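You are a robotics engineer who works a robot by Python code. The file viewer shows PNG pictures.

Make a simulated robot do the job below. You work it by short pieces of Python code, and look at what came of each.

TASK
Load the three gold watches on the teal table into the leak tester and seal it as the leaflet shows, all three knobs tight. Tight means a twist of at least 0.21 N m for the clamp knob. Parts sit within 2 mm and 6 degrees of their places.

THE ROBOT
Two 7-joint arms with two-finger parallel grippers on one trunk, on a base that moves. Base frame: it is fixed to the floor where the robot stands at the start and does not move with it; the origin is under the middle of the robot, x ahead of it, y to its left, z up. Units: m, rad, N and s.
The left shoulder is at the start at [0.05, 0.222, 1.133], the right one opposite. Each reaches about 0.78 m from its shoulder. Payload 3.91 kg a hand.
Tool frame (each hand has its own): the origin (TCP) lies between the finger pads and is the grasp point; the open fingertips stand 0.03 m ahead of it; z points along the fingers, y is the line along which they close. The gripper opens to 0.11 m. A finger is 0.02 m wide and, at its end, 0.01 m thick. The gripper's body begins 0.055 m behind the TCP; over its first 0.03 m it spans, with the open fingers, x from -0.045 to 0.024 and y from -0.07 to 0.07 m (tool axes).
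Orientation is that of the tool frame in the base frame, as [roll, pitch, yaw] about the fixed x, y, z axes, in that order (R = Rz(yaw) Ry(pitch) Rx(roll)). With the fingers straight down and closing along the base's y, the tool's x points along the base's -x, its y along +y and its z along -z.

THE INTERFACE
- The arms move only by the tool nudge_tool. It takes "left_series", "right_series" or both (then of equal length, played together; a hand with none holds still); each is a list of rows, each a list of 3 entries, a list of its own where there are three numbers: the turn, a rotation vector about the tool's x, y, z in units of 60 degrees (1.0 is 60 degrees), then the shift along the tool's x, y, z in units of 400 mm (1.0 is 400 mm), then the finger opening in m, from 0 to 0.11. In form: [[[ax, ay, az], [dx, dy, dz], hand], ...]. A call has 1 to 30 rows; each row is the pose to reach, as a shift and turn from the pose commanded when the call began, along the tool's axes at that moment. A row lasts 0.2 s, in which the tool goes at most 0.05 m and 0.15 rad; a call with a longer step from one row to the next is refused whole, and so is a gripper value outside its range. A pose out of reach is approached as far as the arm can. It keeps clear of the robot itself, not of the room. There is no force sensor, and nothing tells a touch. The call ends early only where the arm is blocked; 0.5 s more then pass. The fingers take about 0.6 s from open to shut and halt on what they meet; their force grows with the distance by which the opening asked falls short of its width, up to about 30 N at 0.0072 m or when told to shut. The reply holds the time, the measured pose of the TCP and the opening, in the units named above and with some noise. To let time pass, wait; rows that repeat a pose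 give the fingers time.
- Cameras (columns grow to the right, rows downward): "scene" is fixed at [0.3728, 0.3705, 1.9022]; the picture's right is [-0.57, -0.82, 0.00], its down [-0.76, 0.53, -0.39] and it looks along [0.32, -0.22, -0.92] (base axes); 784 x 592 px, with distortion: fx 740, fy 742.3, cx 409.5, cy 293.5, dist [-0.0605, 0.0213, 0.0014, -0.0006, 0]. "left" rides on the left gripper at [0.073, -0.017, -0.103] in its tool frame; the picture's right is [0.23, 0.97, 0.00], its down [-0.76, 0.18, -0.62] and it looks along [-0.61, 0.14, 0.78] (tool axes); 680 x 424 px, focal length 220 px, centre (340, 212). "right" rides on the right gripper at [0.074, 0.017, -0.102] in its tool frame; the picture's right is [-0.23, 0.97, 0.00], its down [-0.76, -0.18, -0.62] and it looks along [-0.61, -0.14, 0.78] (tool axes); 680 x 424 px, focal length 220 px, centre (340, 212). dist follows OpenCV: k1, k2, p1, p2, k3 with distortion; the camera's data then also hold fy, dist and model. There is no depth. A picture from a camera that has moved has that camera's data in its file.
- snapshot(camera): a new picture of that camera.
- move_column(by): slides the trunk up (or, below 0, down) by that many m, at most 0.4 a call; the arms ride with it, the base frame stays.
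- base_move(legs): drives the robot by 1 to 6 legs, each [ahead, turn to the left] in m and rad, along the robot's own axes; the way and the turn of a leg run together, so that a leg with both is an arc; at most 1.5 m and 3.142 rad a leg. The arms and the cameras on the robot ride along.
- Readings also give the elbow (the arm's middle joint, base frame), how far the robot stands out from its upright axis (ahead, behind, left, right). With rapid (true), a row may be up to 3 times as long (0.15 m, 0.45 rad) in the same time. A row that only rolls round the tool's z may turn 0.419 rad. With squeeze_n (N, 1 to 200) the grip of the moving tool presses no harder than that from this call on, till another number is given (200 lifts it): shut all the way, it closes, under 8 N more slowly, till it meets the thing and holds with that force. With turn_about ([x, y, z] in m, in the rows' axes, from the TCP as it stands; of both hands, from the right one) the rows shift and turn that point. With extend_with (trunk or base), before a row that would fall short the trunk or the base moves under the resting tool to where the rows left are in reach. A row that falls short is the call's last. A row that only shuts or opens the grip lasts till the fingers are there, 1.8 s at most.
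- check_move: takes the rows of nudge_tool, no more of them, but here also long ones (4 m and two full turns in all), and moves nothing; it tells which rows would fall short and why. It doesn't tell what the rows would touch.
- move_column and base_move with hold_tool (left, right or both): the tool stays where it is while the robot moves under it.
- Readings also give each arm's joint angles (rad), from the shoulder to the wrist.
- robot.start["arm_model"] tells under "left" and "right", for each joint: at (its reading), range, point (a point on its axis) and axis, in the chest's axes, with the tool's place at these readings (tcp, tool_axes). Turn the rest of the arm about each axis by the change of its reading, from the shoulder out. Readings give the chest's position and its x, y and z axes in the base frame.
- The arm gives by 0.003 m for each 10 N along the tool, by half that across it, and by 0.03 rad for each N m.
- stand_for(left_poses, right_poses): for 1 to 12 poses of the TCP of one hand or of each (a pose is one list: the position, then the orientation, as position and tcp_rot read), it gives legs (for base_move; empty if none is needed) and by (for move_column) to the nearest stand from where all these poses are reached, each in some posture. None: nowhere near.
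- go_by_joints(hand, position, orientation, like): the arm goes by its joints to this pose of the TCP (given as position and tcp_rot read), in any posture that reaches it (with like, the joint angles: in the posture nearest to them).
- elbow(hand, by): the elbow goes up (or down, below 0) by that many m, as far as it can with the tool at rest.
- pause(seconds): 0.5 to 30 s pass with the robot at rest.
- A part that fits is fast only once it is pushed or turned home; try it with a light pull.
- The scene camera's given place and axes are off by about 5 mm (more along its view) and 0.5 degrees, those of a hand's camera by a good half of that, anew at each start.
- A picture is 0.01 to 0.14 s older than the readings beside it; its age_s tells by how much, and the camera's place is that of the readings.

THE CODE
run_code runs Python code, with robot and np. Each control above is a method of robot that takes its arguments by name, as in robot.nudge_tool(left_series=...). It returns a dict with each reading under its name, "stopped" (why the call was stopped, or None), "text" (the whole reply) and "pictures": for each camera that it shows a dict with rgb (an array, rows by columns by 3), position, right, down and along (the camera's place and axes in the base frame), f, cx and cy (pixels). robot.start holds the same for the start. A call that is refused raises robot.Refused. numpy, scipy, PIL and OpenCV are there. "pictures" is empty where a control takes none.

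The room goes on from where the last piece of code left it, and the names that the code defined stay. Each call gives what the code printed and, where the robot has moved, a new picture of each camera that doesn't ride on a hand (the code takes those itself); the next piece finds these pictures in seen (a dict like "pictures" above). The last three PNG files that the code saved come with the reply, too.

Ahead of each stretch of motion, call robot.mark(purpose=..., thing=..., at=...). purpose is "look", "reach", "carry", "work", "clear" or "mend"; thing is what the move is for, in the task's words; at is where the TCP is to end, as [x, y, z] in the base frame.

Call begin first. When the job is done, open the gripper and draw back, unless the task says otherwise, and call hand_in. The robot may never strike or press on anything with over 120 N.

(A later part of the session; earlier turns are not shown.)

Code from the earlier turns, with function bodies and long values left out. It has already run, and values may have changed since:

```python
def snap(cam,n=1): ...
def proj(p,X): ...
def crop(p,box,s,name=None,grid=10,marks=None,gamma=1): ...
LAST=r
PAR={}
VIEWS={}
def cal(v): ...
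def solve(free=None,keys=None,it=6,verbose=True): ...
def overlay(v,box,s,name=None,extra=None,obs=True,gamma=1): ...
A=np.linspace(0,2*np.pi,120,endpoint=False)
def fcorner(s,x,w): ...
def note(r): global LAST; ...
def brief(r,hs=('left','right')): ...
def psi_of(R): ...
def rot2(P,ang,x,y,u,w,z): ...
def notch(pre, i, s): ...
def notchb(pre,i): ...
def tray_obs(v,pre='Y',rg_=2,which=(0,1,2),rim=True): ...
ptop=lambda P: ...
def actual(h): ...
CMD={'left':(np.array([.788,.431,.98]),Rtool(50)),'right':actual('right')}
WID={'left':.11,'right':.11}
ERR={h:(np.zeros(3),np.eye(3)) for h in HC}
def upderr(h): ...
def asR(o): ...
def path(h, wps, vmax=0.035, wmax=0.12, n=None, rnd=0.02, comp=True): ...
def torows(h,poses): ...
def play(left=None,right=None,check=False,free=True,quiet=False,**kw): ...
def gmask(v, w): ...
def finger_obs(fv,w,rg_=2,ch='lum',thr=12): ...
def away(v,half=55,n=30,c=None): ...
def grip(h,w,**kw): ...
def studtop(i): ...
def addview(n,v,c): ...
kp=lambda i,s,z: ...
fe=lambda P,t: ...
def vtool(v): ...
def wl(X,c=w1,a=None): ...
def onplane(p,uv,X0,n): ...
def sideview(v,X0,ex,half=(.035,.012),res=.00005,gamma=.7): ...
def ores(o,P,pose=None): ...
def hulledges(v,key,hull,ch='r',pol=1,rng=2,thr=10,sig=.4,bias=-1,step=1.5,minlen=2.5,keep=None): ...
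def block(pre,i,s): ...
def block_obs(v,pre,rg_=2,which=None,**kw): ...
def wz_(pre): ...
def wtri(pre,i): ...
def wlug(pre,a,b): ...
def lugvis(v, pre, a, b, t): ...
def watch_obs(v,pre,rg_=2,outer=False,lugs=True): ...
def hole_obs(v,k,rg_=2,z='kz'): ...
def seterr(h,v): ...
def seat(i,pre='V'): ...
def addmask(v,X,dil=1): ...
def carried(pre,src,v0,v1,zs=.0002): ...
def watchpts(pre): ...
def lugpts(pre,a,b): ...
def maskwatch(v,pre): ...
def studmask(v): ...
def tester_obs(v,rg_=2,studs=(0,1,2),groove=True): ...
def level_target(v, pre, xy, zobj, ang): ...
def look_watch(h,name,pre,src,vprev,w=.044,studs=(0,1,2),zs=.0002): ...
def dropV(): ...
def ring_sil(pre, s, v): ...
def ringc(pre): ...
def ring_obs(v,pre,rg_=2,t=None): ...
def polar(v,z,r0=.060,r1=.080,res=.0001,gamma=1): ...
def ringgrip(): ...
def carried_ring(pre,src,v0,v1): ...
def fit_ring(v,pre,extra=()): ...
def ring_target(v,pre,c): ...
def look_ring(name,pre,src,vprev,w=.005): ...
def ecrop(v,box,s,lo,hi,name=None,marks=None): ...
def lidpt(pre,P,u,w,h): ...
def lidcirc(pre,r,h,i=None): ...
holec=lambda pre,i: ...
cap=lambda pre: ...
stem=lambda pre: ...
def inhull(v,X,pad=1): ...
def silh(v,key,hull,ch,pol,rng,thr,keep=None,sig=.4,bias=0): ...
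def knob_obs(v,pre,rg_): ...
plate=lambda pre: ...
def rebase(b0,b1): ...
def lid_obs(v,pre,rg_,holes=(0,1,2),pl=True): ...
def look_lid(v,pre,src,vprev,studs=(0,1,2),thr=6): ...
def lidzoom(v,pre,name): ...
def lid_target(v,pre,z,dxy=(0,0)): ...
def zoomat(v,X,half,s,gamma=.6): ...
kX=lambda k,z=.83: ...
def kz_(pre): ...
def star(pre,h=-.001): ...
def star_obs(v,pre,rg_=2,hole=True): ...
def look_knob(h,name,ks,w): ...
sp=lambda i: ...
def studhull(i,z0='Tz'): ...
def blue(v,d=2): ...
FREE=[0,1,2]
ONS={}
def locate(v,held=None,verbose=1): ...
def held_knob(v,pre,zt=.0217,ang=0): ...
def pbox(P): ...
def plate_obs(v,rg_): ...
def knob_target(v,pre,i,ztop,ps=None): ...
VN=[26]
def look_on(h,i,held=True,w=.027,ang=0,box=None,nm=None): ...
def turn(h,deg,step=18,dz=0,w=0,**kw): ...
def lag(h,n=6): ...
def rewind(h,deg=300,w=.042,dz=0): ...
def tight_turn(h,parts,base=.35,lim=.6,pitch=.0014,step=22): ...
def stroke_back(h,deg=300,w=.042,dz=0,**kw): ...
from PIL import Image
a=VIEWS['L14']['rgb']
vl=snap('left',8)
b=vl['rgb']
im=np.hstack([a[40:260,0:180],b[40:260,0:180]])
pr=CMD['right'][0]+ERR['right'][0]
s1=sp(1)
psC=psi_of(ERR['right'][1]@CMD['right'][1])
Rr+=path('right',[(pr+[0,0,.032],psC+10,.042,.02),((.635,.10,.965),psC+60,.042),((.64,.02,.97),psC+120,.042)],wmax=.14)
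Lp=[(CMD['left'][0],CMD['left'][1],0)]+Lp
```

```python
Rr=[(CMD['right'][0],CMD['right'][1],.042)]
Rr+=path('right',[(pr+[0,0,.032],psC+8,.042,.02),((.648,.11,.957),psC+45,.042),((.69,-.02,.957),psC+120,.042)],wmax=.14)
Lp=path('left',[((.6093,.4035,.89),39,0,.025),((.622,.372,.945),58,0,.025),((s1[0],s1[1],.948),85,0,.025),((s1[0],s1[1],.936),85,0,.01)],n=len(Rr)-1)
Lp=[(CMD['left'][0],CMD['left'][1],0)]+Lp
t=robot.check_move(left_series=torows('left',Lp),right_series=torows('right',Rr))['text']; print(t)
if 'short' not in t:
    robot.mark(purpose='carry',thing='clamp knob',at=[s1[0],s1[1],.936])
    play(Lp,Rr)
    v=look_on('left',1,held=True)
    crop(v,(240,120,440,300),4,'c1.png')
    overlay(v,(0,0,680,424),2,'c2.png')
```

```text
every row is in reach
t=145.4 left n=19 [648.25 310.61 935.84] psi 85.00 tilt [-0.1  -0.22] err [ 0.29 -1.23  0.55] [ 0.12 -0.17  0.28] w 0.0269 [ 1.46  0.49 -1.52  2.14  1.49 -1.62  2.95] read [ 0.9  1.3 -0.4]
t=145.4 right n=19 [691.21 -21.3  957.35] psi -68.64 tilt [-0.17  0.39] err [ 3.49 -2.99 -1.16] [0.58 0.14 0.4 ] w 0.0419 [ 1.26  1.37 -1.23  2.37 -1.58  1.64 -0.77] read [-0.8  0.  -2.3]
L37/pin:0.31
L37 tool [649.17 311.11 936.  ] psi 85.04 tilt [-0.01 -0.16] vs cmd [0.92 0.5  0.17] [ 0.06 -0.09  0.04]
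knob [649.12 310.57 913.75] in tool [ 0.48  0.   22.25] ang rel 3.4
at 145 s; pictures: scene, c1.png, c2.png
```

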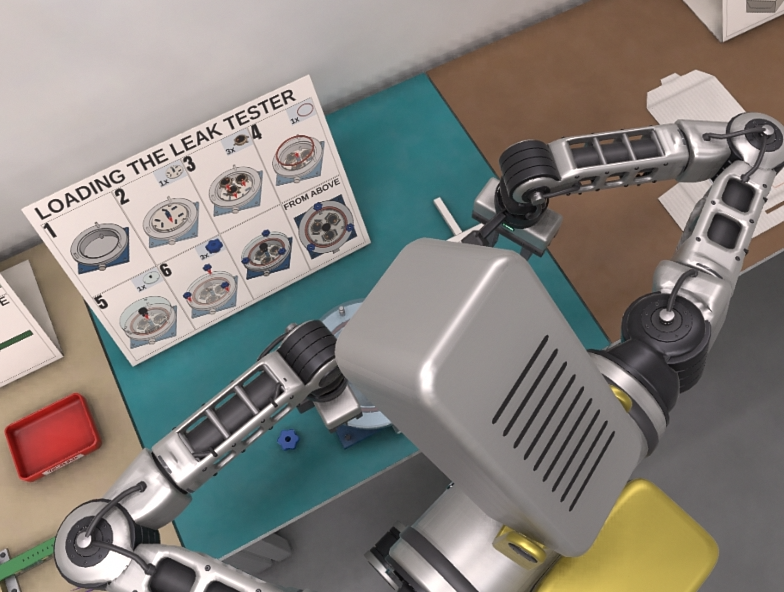

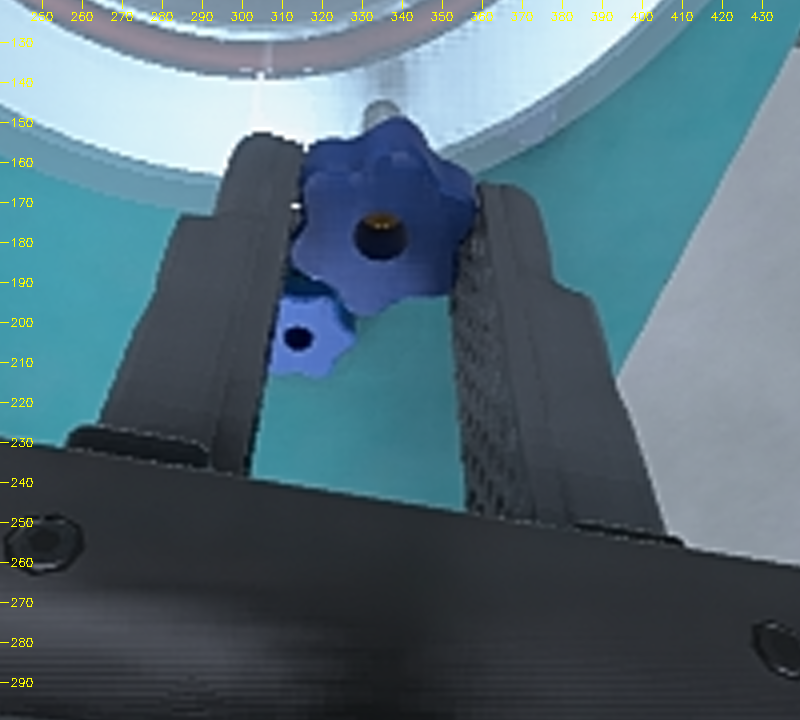

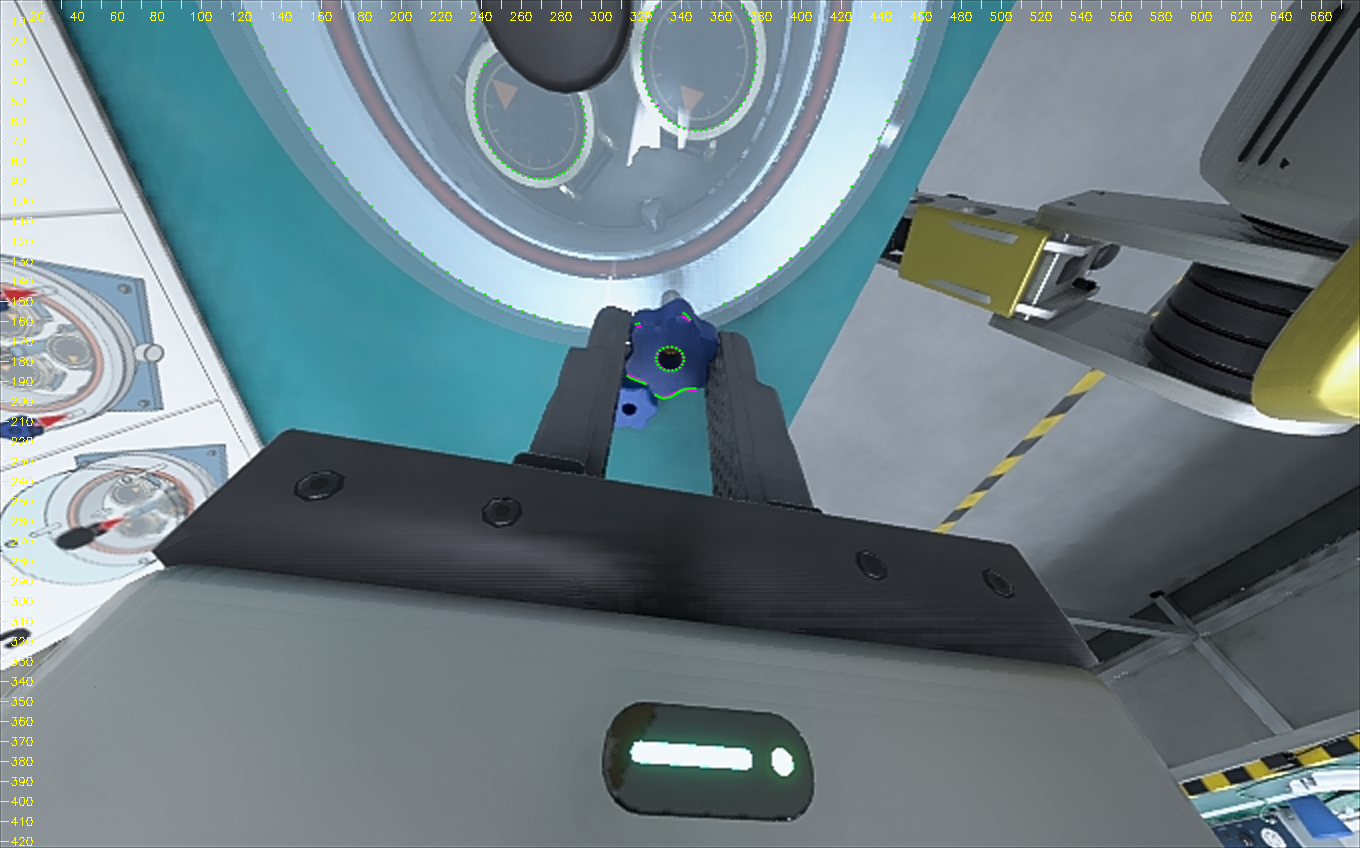

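```python
import cv2
def drawpts(v,sets,box,s,name):
    im=np.array(Image.fromarray(np.clip(v['rgb'],0,255).astype(np.uint8)).crop(box).resize(((box[2]-box[0])*s,(box[3]-box[1])*s),Image.BICUBIC))
    for X,c in sets:
        for u in proj(cal(v),X):
            cv2.circle(im,(int((u[0]+.5-box[0])*s),int((u[1]+.5-box[1])*s)),1,c,-1)
    Image.fromarray(im).save(name)
cz=lambda c,z,r: np.c_[c[0]+r*np.cos(A[::3]),c[1]+r*np.sin(A[::3]),np.full(len(A[::3]),z)]
drawpts(v,[(cz(s1,.8641,.004),(255,0,0)),(cz(s1,.8786,.004),(255,255,0)),(cz(s1,.8901,.004),(0,255,0))],(295,125,375,205),10,'c1.png')
```

```text
at 145 s; pictures: c1.png
```

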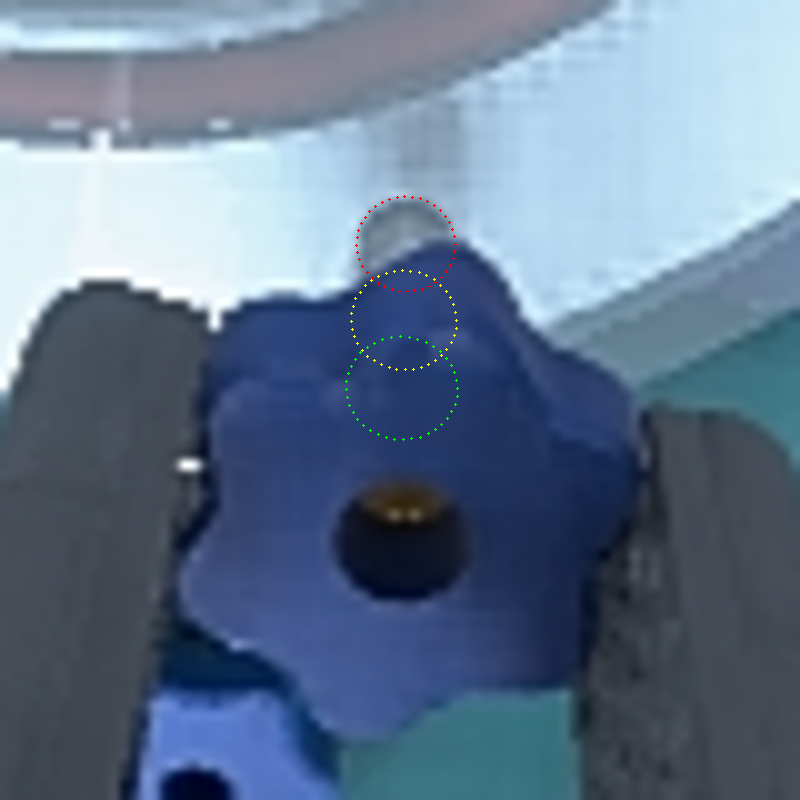

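```python
seterr('left',v)
p1,ps=knob_target(v,'kD',1,.9095,85); p2,_=knob_target(v,'kD',1,.8995,85); print(p1,p2)
robot.mark(purpose='carry',thing='clamp knob',at=p2.tolist())
play(left=path('left',[(p1,85,0,.004),(p2,85,0,.004)]),free=False)
print(LAST['text'].split('\n')[11:13])
v=look_on('left',1,held=True)
crop(v,(240,120,440,300),4,'c1.png')
print([l for l in LAST['text'].split('\n') if 'allow' in l])
```

```text
vis [649.17 311.11 936.  ] psi 85.04 tilt [-0.01 -0.16] err [ 1.21 -0.73  0.72] [ 0.18 -0.25  0.32]
[0.64927824 0.31188912 0.93175226] [0.64927824 0.31188912 0.92175226]
t=146.6 left n=6 [649.01 312.4  922.86] psi 85.10 tilt [-0.05 -0.27] err [ 0.94 -0.22  1.83] [-0.09 -0.2   0.41] w 0.0269 [ 1.44  0.49 -1.54  2.13  1.45 -1.6   2.94] read [-1.   0.3  0.6]
["left joints allow a turn about the tool's z of: [5.934, 0.0]", 'trunk travel left (down, up): [-0.382, 0.101]']
L38/pin:0.25
L38 tool [649.32 312.16 923.14] psi 85.09 tilt [-0.05 -0.27] vs cmd [0.05 0.27 1.38] [-0.27  0.05  0.09]
knob [649.24 311.1  901.49] in tool [ 9.600e-01 -2.000e-02  2.165e+01] ang rel -0.0
["left joints allow a turn about the tool's z of: [5.934, 0.0]"]
at 147 s; pictures: scene, c1.png
```

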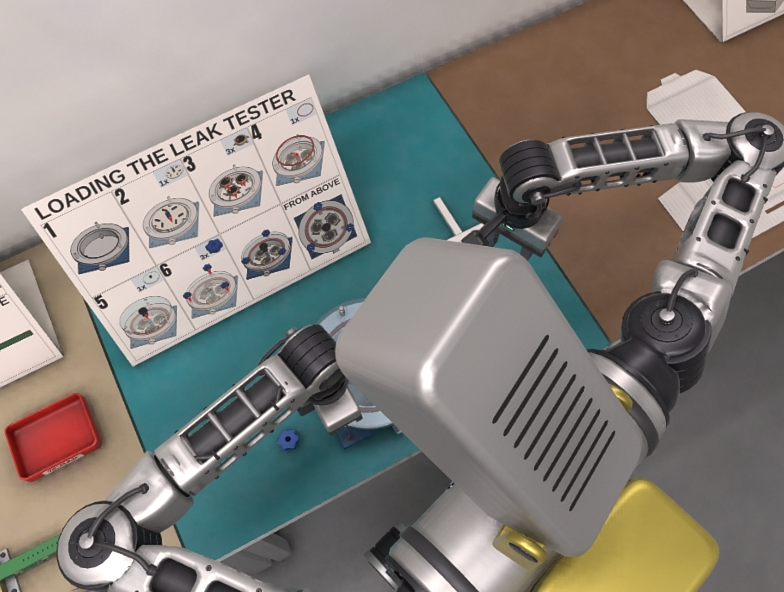

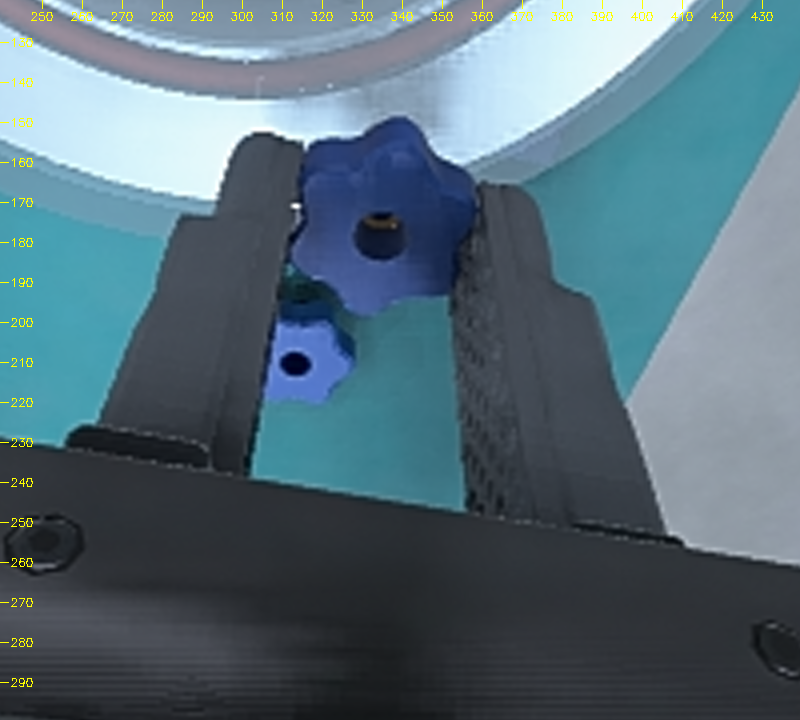

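```python
robot.mark(purpose='work',thing='clamp knob',at=[s1[0],s1[1],.921])
turn('left',330,step=22)
stroke_back('left',dz=-.0008,squeeze_n=16)
turn('left',300,step=22)
v=look_on('left',1,held=True)
crop(v,(240,120,440,300),4,'c1.png')
print([l for l in LAST['text'].split('\n') if 'allow' in l])
```

```text
t=150.2 left n=16 [649.39 311.3  922.41] psi 114.83 tilt [-0.35  0.22] err [ 1.32 -1.32  1.38] [0.4  0.1  0.15] w 0.0269 [ 1.56  0.48 -1.67  2.13  1.51 -1.49 -2.81] read [-2.9  1.1 -0.6]
t=155.1 left n=17 [649.28 312.79 921.13] psi 54.78 tilt [-0.07 -0.03] err [1.22 0.17 0.9 ] [ 0.15 -0.18  0.09] w 0.0274 [ 1.47  0.49 -1.57  2.13  1.47 -1.58  2.41] read [ 0.1 -0.5 -1. ]
t=158.5 left n=15 [649.22 311.61 919.52] psi 114.78 tilt [-0.47  0.03] err [ 1.15 -1.01 -0.72] [0.21 0.22 0.1 ] w 0.0275 [ 1.57  0.48 -1.68  2.13  1.52 -1.48 -2.81] read [-0.8  0.3  0.1]
L39/pin:0.35 L39/qin:0.25
L39 tool [649.43 312.18 919.81] psi 114.81 tilt [-0.5   0.06] vs cmd [ 0.15  0.29 -1.14] [ 0.06  0.5  -0.19]
knob [649.16 312.18 897.9 ] in tool [-2.000e-02  7.000e-02  2.192e+01] ang rel 1.9
["left joints allow a turn about the tool's z of: [0.175, -5.76]"]
at 159 s; pictures: scene, c1.png
```

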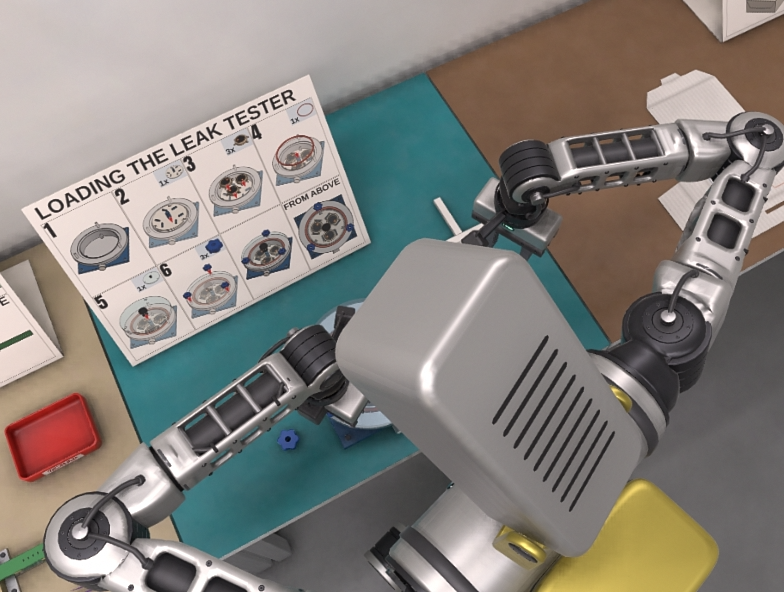

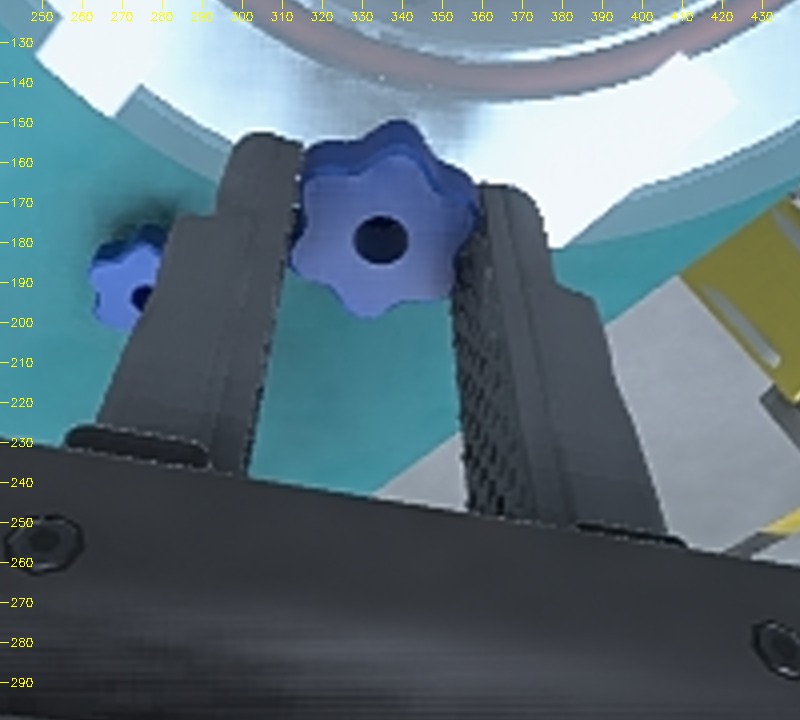

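```python
robot.mark(purpose='work',thing='clamp knob',at=[s1[0],s1[1],.919])
for k in range(2):
    stroke_back('left',dz=-.001,squeeze_n=16)
    turn('left',300,step=22)
    v=look_on('left',1,held=True)
    crop(v,(240,120,440,300),4,'c%d.png'%k)
```

```text
t=163.3 left n=17 [648.45 312.95 921.02] psi 54.82 tilt [-0.07 -0.28] err [0.38 0.33 1.79] [-0.11 -0.19  0.13] w 0.0273 [ 1.45  0.49 -1.55  2.13  1.46 -1.6   2.41] read [-0.3  0.6 -1.3]
t=166.9 left n=15 [649.69 312.93 918.35] psi 114.68 tilt [-0.44 -0.  ] err [ 1.63  0.31 -0.88] [ 0.17  0.18 -0.01] w 0.0273 [ 1.55  0.49 -1.67  2.13  1.5  -1.48 -2.82] read [-2.3 -0.7 -0. ]
L40/pin:0.26 L40/qin:0.25
L40 tool [649.31 312.5  919.1 ] psi 114.67 tilt [-0.49 -0.03] vs cmd [ 0.03  0.61 -0.85] [-0.03  0.49 -0.33]
knob [649.37 311.82 897.43] in tool [ 0.7   0.05 21.67] ang rel 1.4
t=171.6 left n=17 [648.76 311.46 918.35] psi 55.05 tilt [-0.24 -0.12] err [ 0.7  -1.15  0.11] [ 0.06 -0.02  0.37] w 0.0273 [ 1.45  0.49 -1.56  2.13  1.46 -1.58  2.41] read [0.5 1.6 0.5]
t=175.1 left n=15 [648.7  312.24 916.56] psi 114.64 tilt [-0.56  0.1 ] err [ 0.64 -0.38 -1.68] [ 0.27  0.31 -0.04] w 0.0272 [ 1.58  0.48 -1.69  2.13  1.52 -1.47 -2.82] read [-1.6 -0.6 -0.1]
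L41/pin:0.26
L41 tool [649.49 311.94 917.34] psi 114.63 tilt [-0.54  0.07] vs cmd [ 0.21  0.05 -1.61] [ 0.06  0.54 -0.37]
knob [648.76 312.62 895.16] in tool [-0.81  0.2  22.19] ang rel 3.9
at 175 s; pictures: scene, c0.png, c1.png
```

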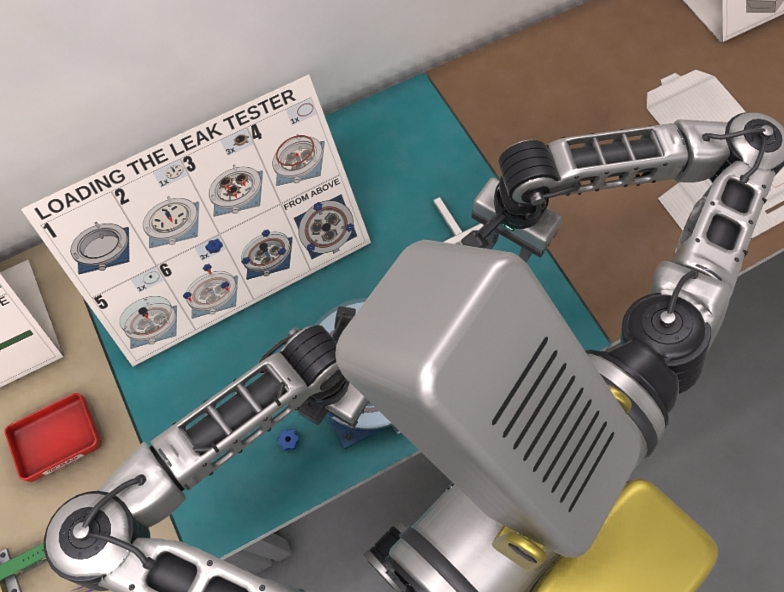

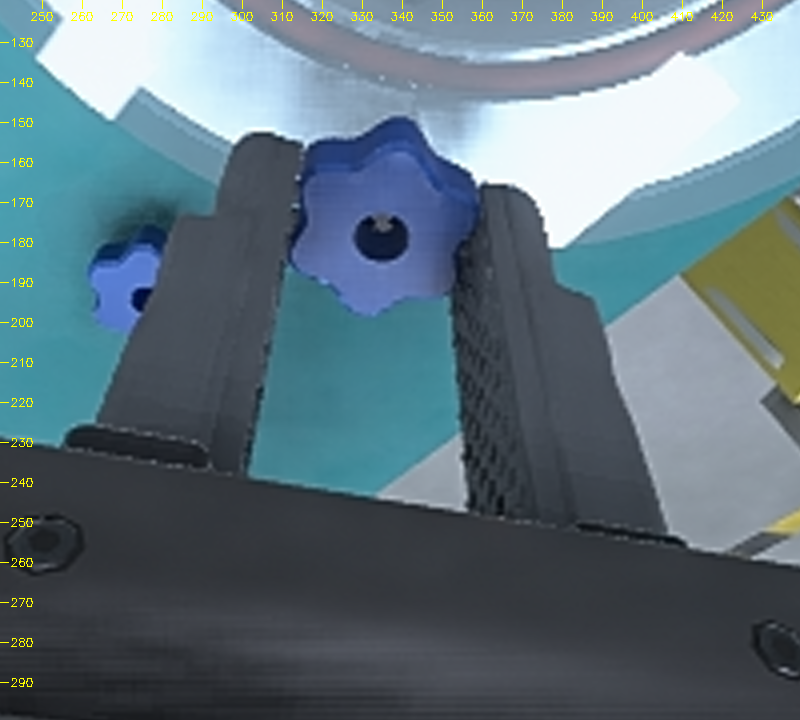

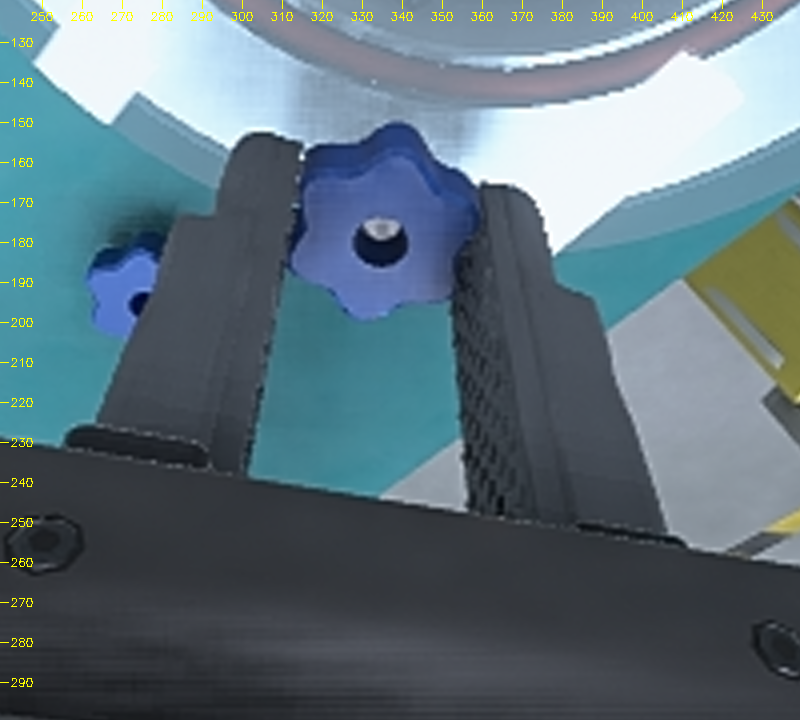

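```python
robot.mark(purpose='work',thing='clamp knob',at=[s1[0],s1[1],.918])
stroke_back('left',dz=-.0008,squeeze_n=16)
turn('left',235,step=22)
v=look_on('left',1,held=True)
crop(v,(0,0,680,424),2,'c1.png')
print(kX('B'),np.rad2deg(PAR['kBang']))
```

```text
t=179.8 left n=17 [650.8  311.55 918.53] psi 55.01 tilt [-0.13 -0.17] err [ 2.73 -1.06  1.1 ] [ 0.01 -0.12  0.33] w 0.0275 [ 1.45  0.49 -1.56  2.13  1.46 -1.59  2.42] read [-0.5  1.1 -0.6]
t=182.6 left n=12 [649.02 311.07 917.16] psi -179.92 tilt [-0.56 -0.13] err [ 0.95 -1.55 -0.28] [0.05 0.31 0.39] w 0.0275 [ 1.55  0.48 -1.67  2.13  1.5  -1.49 -1.67] read [-2.5  0.  -0.2]
L42/fl2:0.31
L42 tool [648.89 311.59 917.37] psi -179.91 tilt [-0.53 -0.13] vs cmd [-0.39 -0.3  -0.78] [-0.13  0.53  0.1 ]
knob [648.67 311.59 895.41] in tool [-1.000e-02 -5.000e-02  2.196e+01] ang rel 3.7
(np.float64(0.6625413297782016), np.float64(0.389530854469882), 0.83) 2.8678700145278433
at 183 s; pictures: scene, c1.png
```

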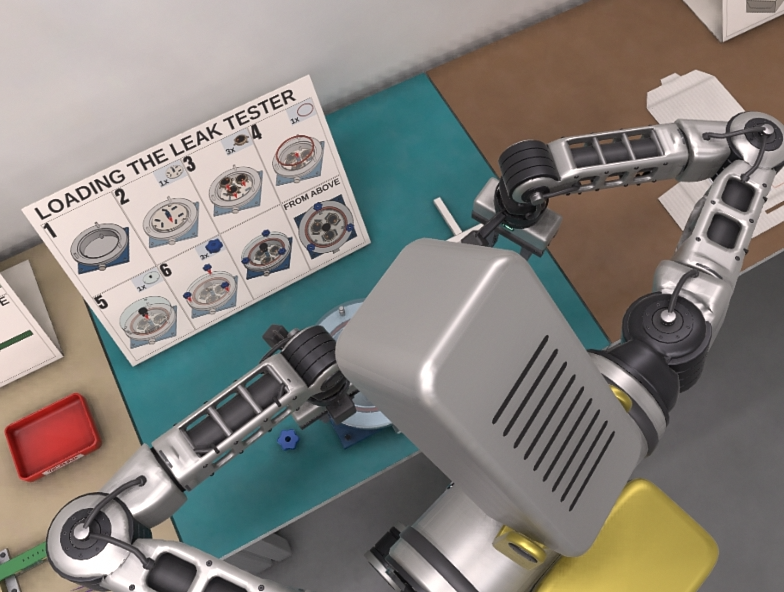

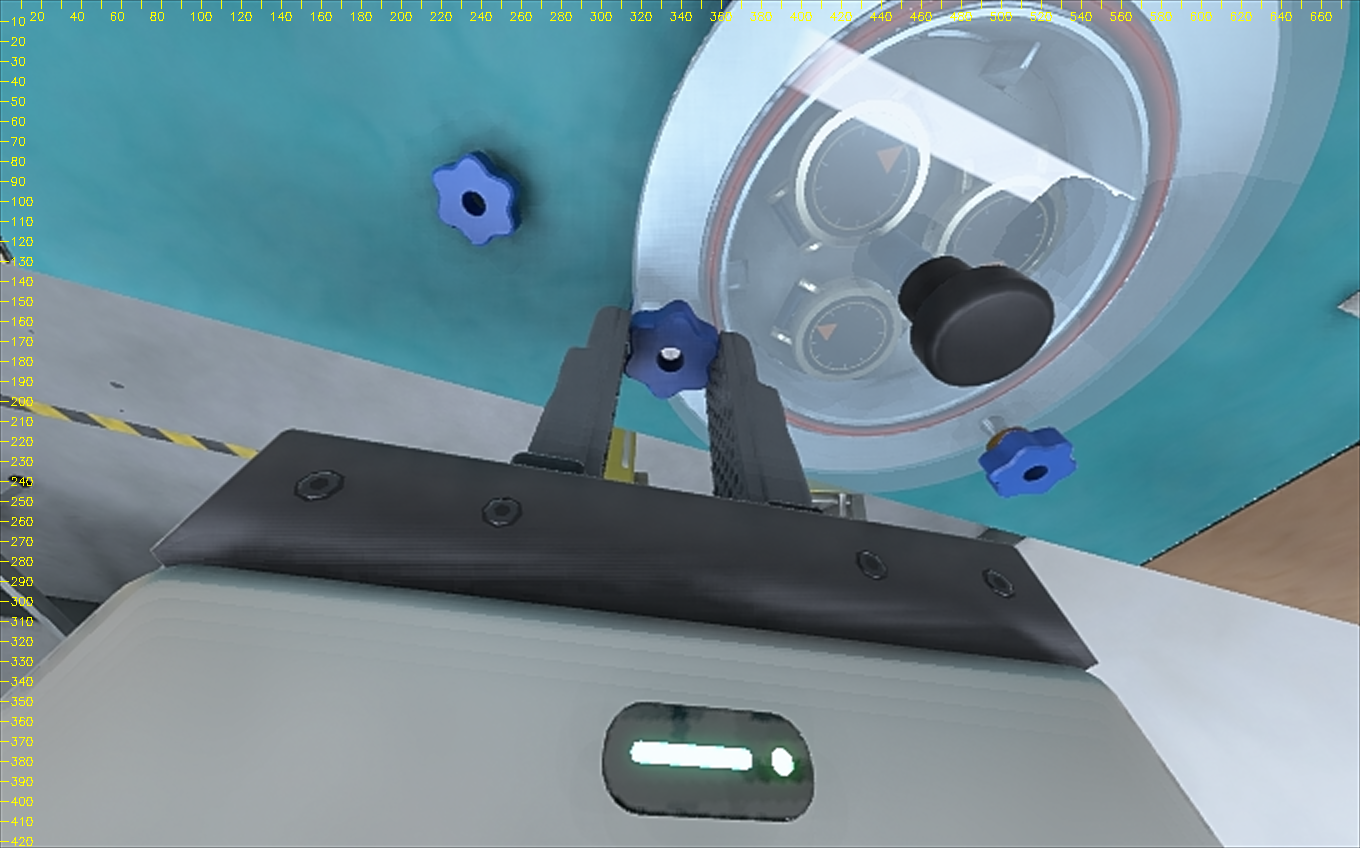

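```python
old={k:PAR[k] for k in('kBx','kBy','kBang')}
for rg_ in (4,1.5):
    star_obs(v,'kB',rg_); solve(free=lambda n:n in('kBx','kBy','kBang'),keys=lambda k:k[0]==v['name'] and k[1].startswith('kB'),verbose=1,it=3)
print([(k,old[k],PAR[k]) for k in old])
for k in old: PAR[k]=old[k]
ONS[1]='kA'; FREE[:]=[0]
seterr('left',v)
pl=CMD['left'][0]+ERR['left'][0]; bx,by=old['kBx'],old['kBy']; psB=2.9+240
Lp=[(CMD['left'][0],CMD['left'][1],.042)]; WID['left']=.042
Lp+=path('left',[(pl+[0,0,.026],190,.042,.02),((bx-.002,by-.015,.94),225,.042),((bx,by,.915),psB,.042),((bx,by,.89),psB,.042,.02)],wmax=.14)
for l in Lp: print(l[0].round(3),round(psi_of(l[1])))
play(Lp,check=True)
```

```text
[('kBx', np.float64(0.6625413297782016), np.float64(0.6632669856759059)), ('kBy', np.float64(0.389530854469882), np.float64(0.3901403911884363)), ('kBang', np.float64(0.050053774272728474), np.float64(0.04342792498869565))]
vis [648.89 311.59 917.37] psi -179.91 tilt [-0.53 -0.13] err [ 0.82 -1.03 -0.06] [0.05 0.28 0.41]
[0.648 0.313 0.917] 180
[0.648 0.313 0.924] -178
[0.649 0.315 0.938] -171
[0.65  0.325 0.943] -164
[0.653 0.339 0.942] -156
[0.656 0.353 0.941] -148
[0.658 0.367 0.94 ] -140
[0.66  0.377 0.935] -132
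[0.661 0.385 0.925] -125
[0.662 0.389 0.912] -118
[0.662 0.391 0.896] -118
[0.662 0.391 0.89 ] -118
every row is in reach
at 183 s; pictures: scene
```

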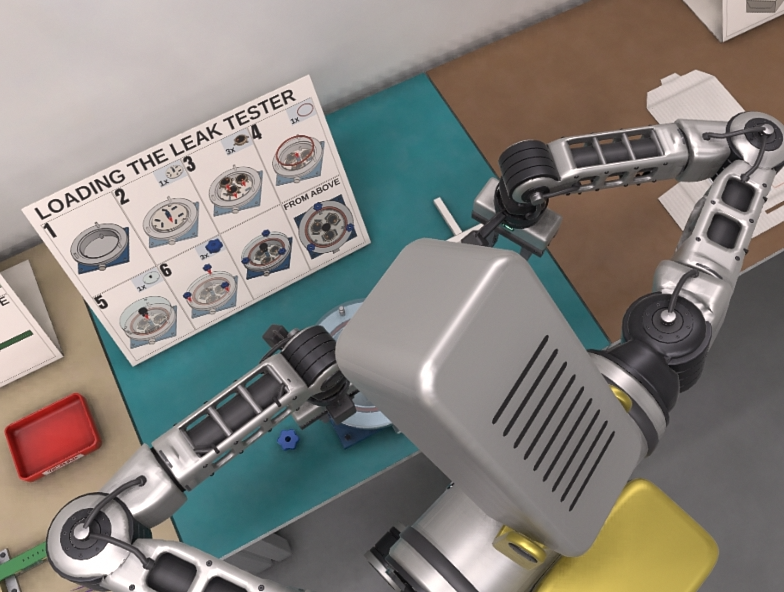

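```python
robot.mark(purpose='reach',thing='clamp knob',at=[bx,by,.8585])
play(Lp)
v=look_knob('left','L%d'%VN[0],'B',.042); VN[0]+=1
overlay(v,(240,80,440,260),4,'c1.png')
crop(v,(0,0,680,424),2,'c2.png')
```

```text
t=185.5 left n=12 [662.84 390.59 892.1 ] psi -117.23 tilt [ 0.35 -0.01] err [1.13 0.04 2.04] [ 0.04 -0.07  0.28] w 0.0424 [ 1.48  0.74 -1.7   2.14  1.41 -1.45 -0.82] read [-0.2 -0.3 -1.1]

[(20, 71, 27)]
vis [663.41 390.58 891.72] psi -117.23 tilt [ 0.38 -0.  ] err [1.7  0.02 1.65] [ 0.04 -0.1   0.29]
at 186 s; pictures: scene, c1.png, c2.png
```

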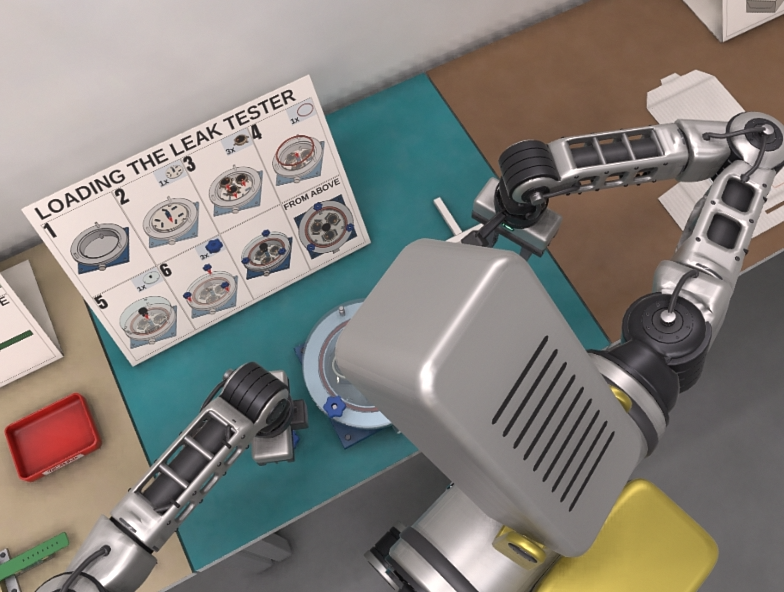

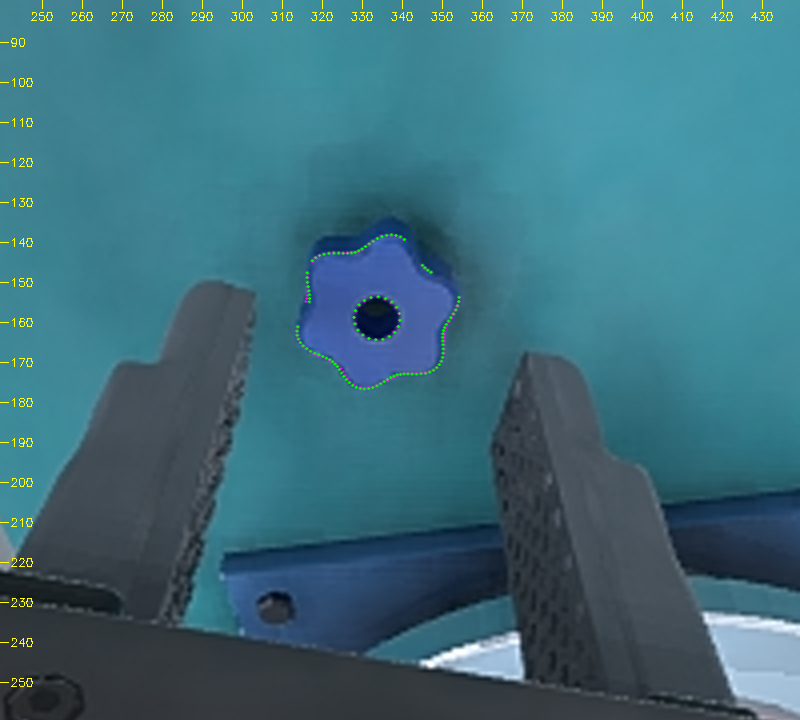

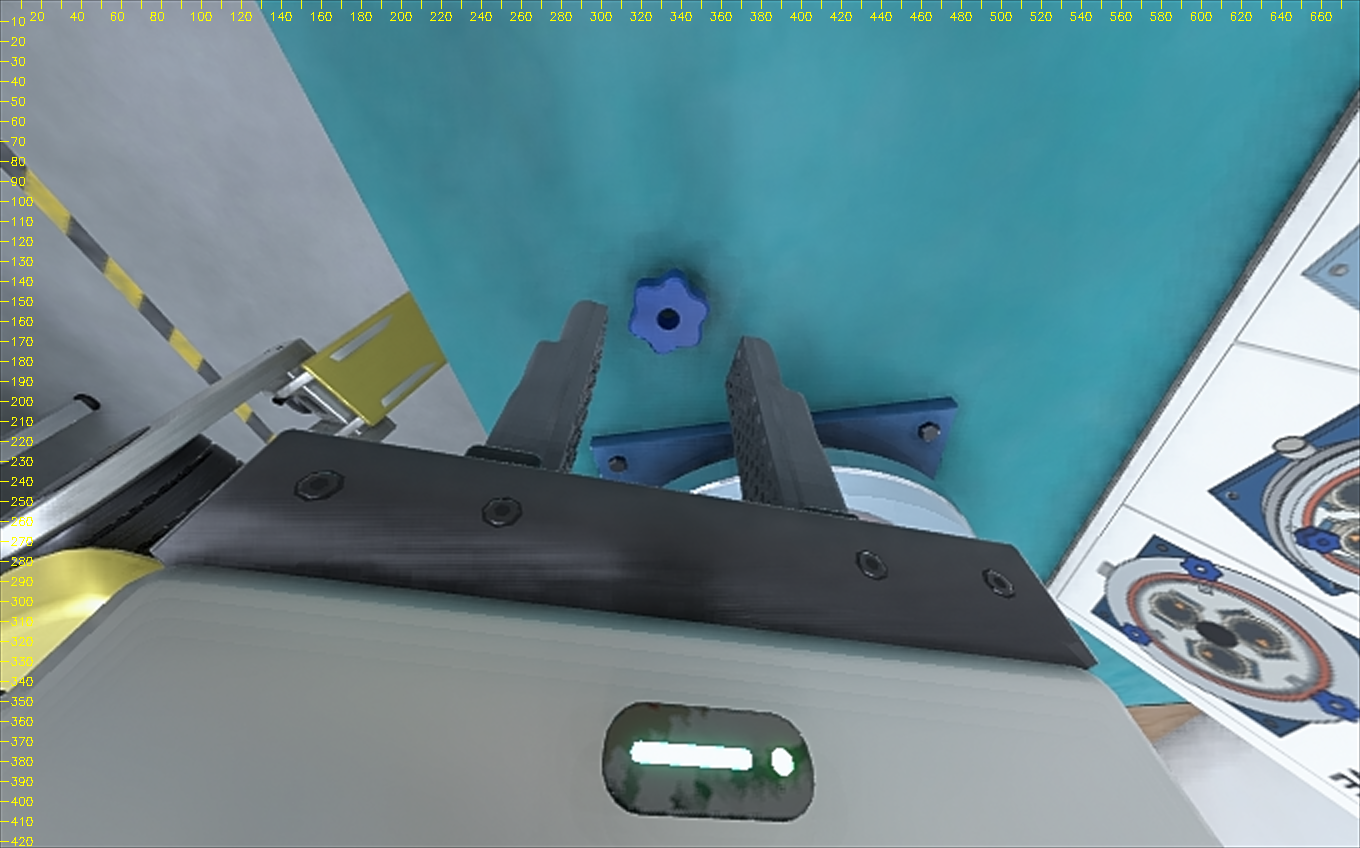

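```python
play(left=path('left',[((bx,by,.8585),psB,.040,.015)]))
grip('left',0,squeeze_n=200)
s0=sp(0)
def carryB(pe):
    d=pe+360-psB
    return path('left',[((bx,by,.90),psB+8,0,.025),((bx+.025,by-.03,.95),psB+.3*d,0,.025),((.735,.29,.952),psB+.65*d,0),((s0[0],s0[1],.95),psB+d-6,0,.025),((s0[0],s0[1],.936),psB+d,0,.01)],wmax=.145)
for pe in (60,70,80,90,100):
    Lp=carryB(pe); print(pe,len(Lp),end=' '); play(Lp[:30],check=True)
```

```text
t=186.7 left n=4 [662.44 390.98 857.24] psi -117.31 tilt [-0.26  0.36] err [1.59 1.47 0.39] [0.4  0.16 0.07] w 0.0402 [ 1.42  0.73 -1.74  2.11  1.33 -1.4  -0.82] read [-0.6 -1.6 -0.2]
t=187.3 left n=1 [662.35 391.18 857.23] psi -117.31 tilt [-0.26  0.36] err [1.5  1.67 0.39] [0.4  0.16 0.08] w 0.0268 [ 1.42  0.73 -1.74  2.11  1.33 -1.4  -0.82] read [-0.5 -1.6 -0.3]
60 25 every row is in reach
70 26 left hand would fall short: row 24, 25, 26 (row 24: joint 7 at its end (1 is at the shoulder); short by 0.001 m and 0.925 rad; another posture of the arm reaches the last pose; with extend_with the robot looks for a place from which the rows are in reach)
80 27 left hand would fall short: row 24, 25, 26, 27 (row 24: joint 7 at its end (1 is at the shoulder); short by 0.002 m and 0.89 rad; another posture of the arm reaches the last pose; with extend_with the robot looks for a place from which the rows are in reach)
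90 28 left hand would fall short: row 24, 25, 26, 27, 28 (row 24: joint 7 at its end (1 is at the shoulder); short by 0.001 m and 0.855 rad; another posture of the arm reaches the last pose; with extend_with the robot looks for a place from which the rows are in reach)
100 30 left hand would fall short: row 24, 25, 26, 27, 28, 29, 30 (row 24: joint 7 at its end (1 is at the shoulder); short by 0.001 m and 0.925 rad; another posture of the arm reaches the last pose; with extend_with the robot looks for a place from which the rows are in reach)
at 187 s; pictures: scene
```

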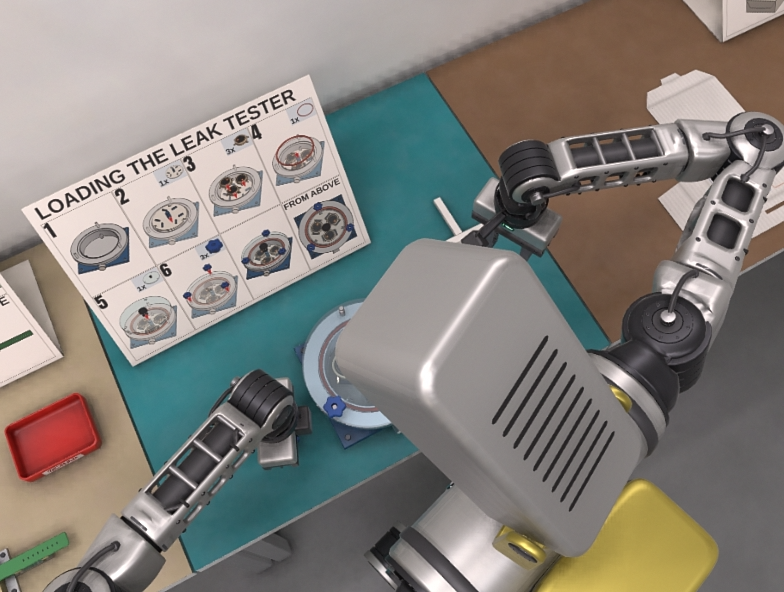

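```python
robot.mark(purpose='carry',thing='clamp knob',at=[s0[0],s0[1],.936])
Lp=carryB(57)
play(Lp)
v=look_on('left',0,held=True)
overlay(v,(0,0,680,424),2,'c2.png')
drawpts(v,[(cz(s0,.8641,.004),(255,0,0)),(cz(s0,.8786,.004),(255,255,0)),(cz(s0,.8901,.004),(0,255,0))],(295,125,375,205),10,'c1.png')
print([l for l in LAST['text'].split('\n') if 'allow' in l])
```

```text
t=192.6 left n=24 [771.21 221.58 935.92] psi 56.87 tilt [ 0.19 -0.3 ] err [2.76 0.14 0.31] [ 0.09 -0.03 -0.05] w 0.0268 [ 1.54  0.08 -1.59  1.46  1.55 -1.54  2.19] read [-0.9  0.5 -1.8]
L44/fl2:0.59 L44/plate:0.75
L44 tool [771.02 221.68 935.62] psi 56.91 tilt [ 0.23 -0.41] vs cmd [-0.19  0.1  -0.3 ] [-0.11 -0.04  0.04]
knob [771.38 222.31 914.1 ] in tool [-0.8   0.2  21.51] ang rel 0.3
["left joints allow a turn about the tool's z of: [5.061, -0.698]"]
at 193 s; pictures: scene, c2.png, c1.png
```

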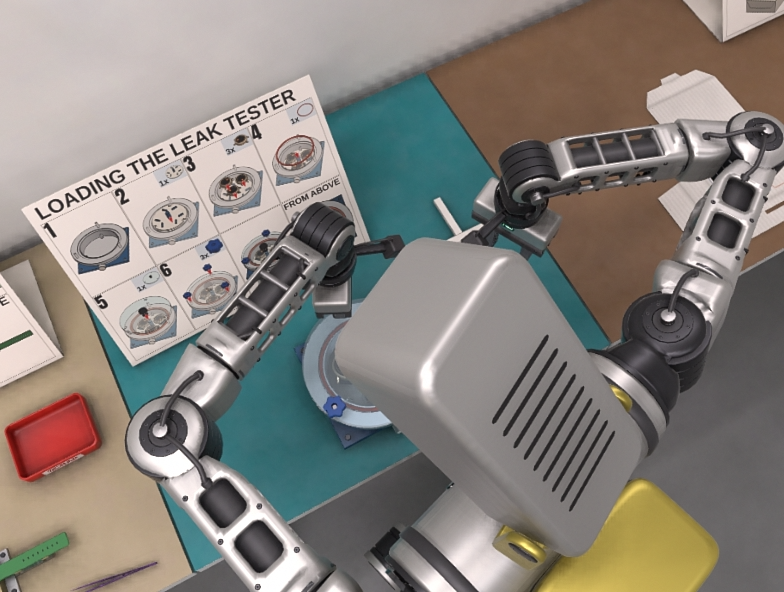

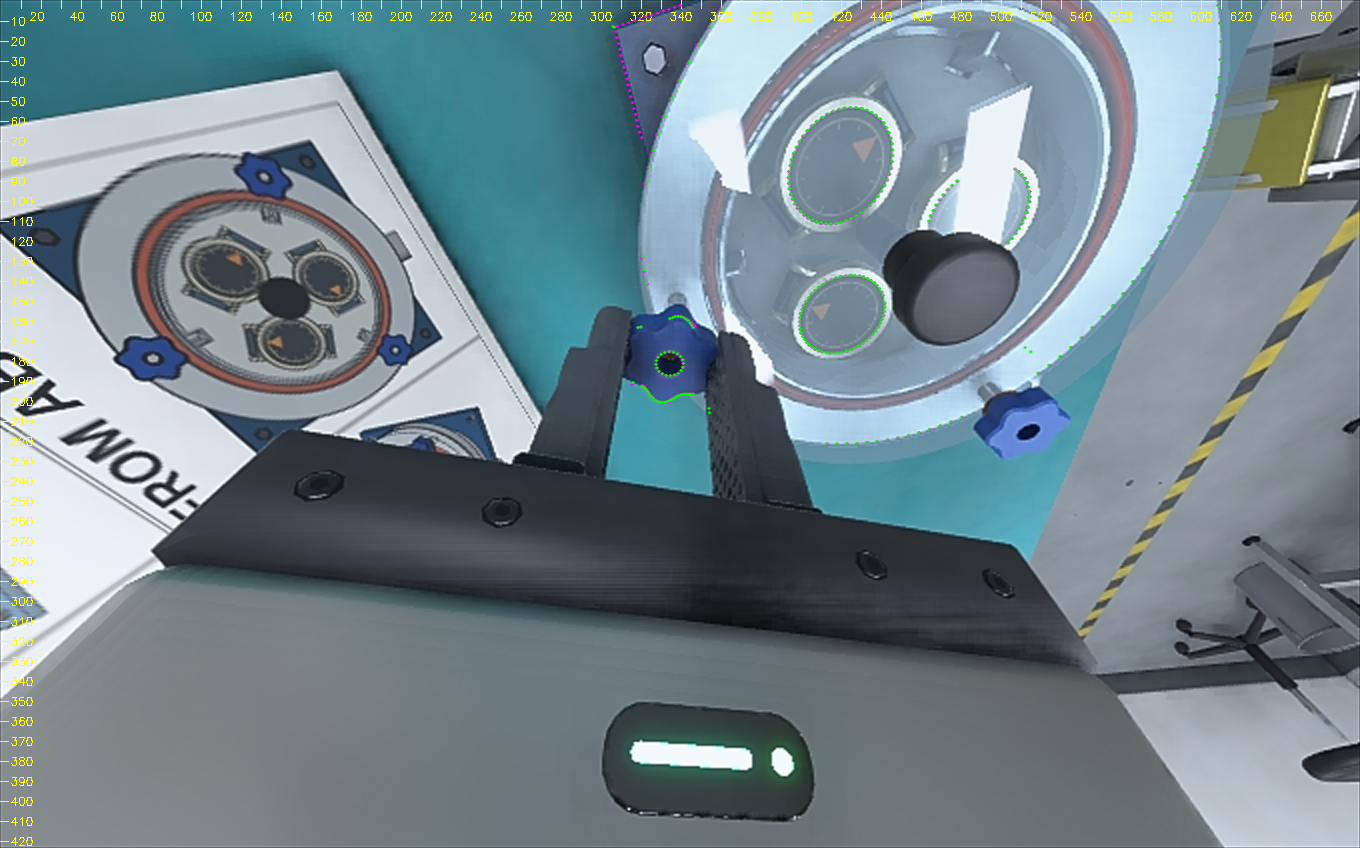

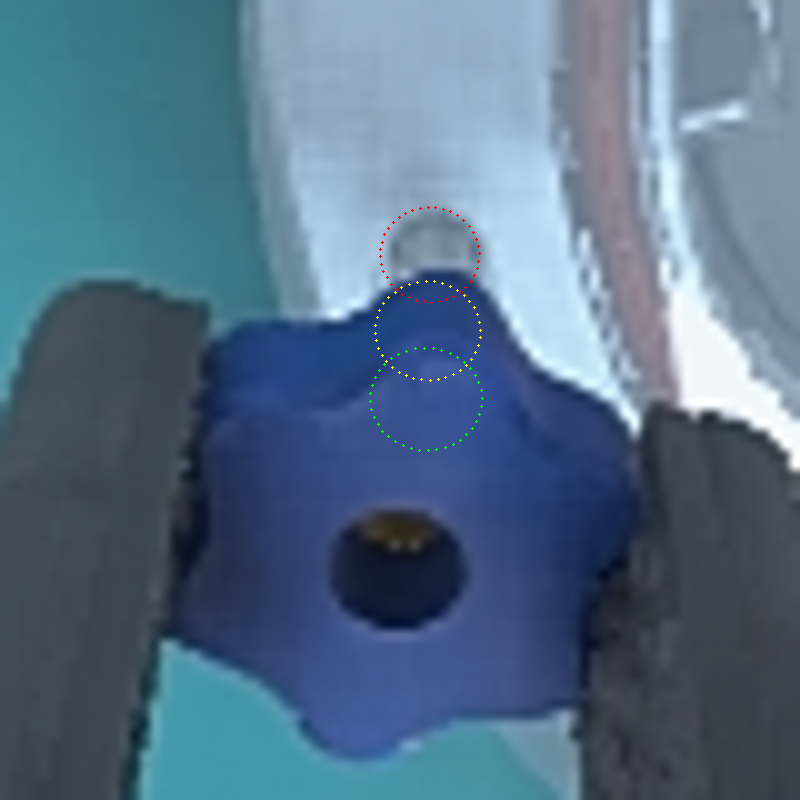

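```python
seterr('left',v)
off=np.array([.0002,.0002,0])
p1,ps=knob_target(v,'kD',0,.9095,60); p2,_=knob_target(v,'kD',0,.8995,60); p1=p1+off; p2=p2+off; print(p1,p2)
robot.mark(purpose='carry',thing='clamp knob',at=p2.tolist())
play(left=path('left',[(p1,60,0,.003),(p2,60,0,.004)]),free=False)
v=look_on('left',0,held=True)
crop(v,(240,120,440,300),4,'c1.png')
print([l for l in LAST['text'].split('\n') if 'allow' in l])
```

```text
vis [771.02 221.68 935.62] psi 56.91 tilt [ 0.23 -0.41] err [2.57 0.25 0.01] [-0.01 -0.07 -0.02]
[0.7700138  0.22230931 0.93101246] [0.7700138  0.22230931 0.92101246]
t=194.1 left n=6 [768.21 222.9  923.03] psi 60.16 tilt [0.01 0.18] err [0.77 0.84 2.02] [ 0.17 -0.09  0.14] w 0.0268 [ 1.52  0.08 -1.61  1.46  1.52 -1.52  2.25] read [ 0.9 -0.7 -1.2]
L45/fl2:0.54 L45/plate:0.78
L45 tool [769.18 222.85 922.11] psi 60.15 tilt [0.17 0.05] vs cmd [-0.83  0.54  1.1 ] [ 0.05 -0.17  0.15]
knob [769.57 223.73 900.52] in tool [-0.9   0.15 21.59] ang rel 1.1
["left joints allow a turn about the tool's z of: [5.236, -0.698]"]
at 194 s; pictures: scene, c1.png
```

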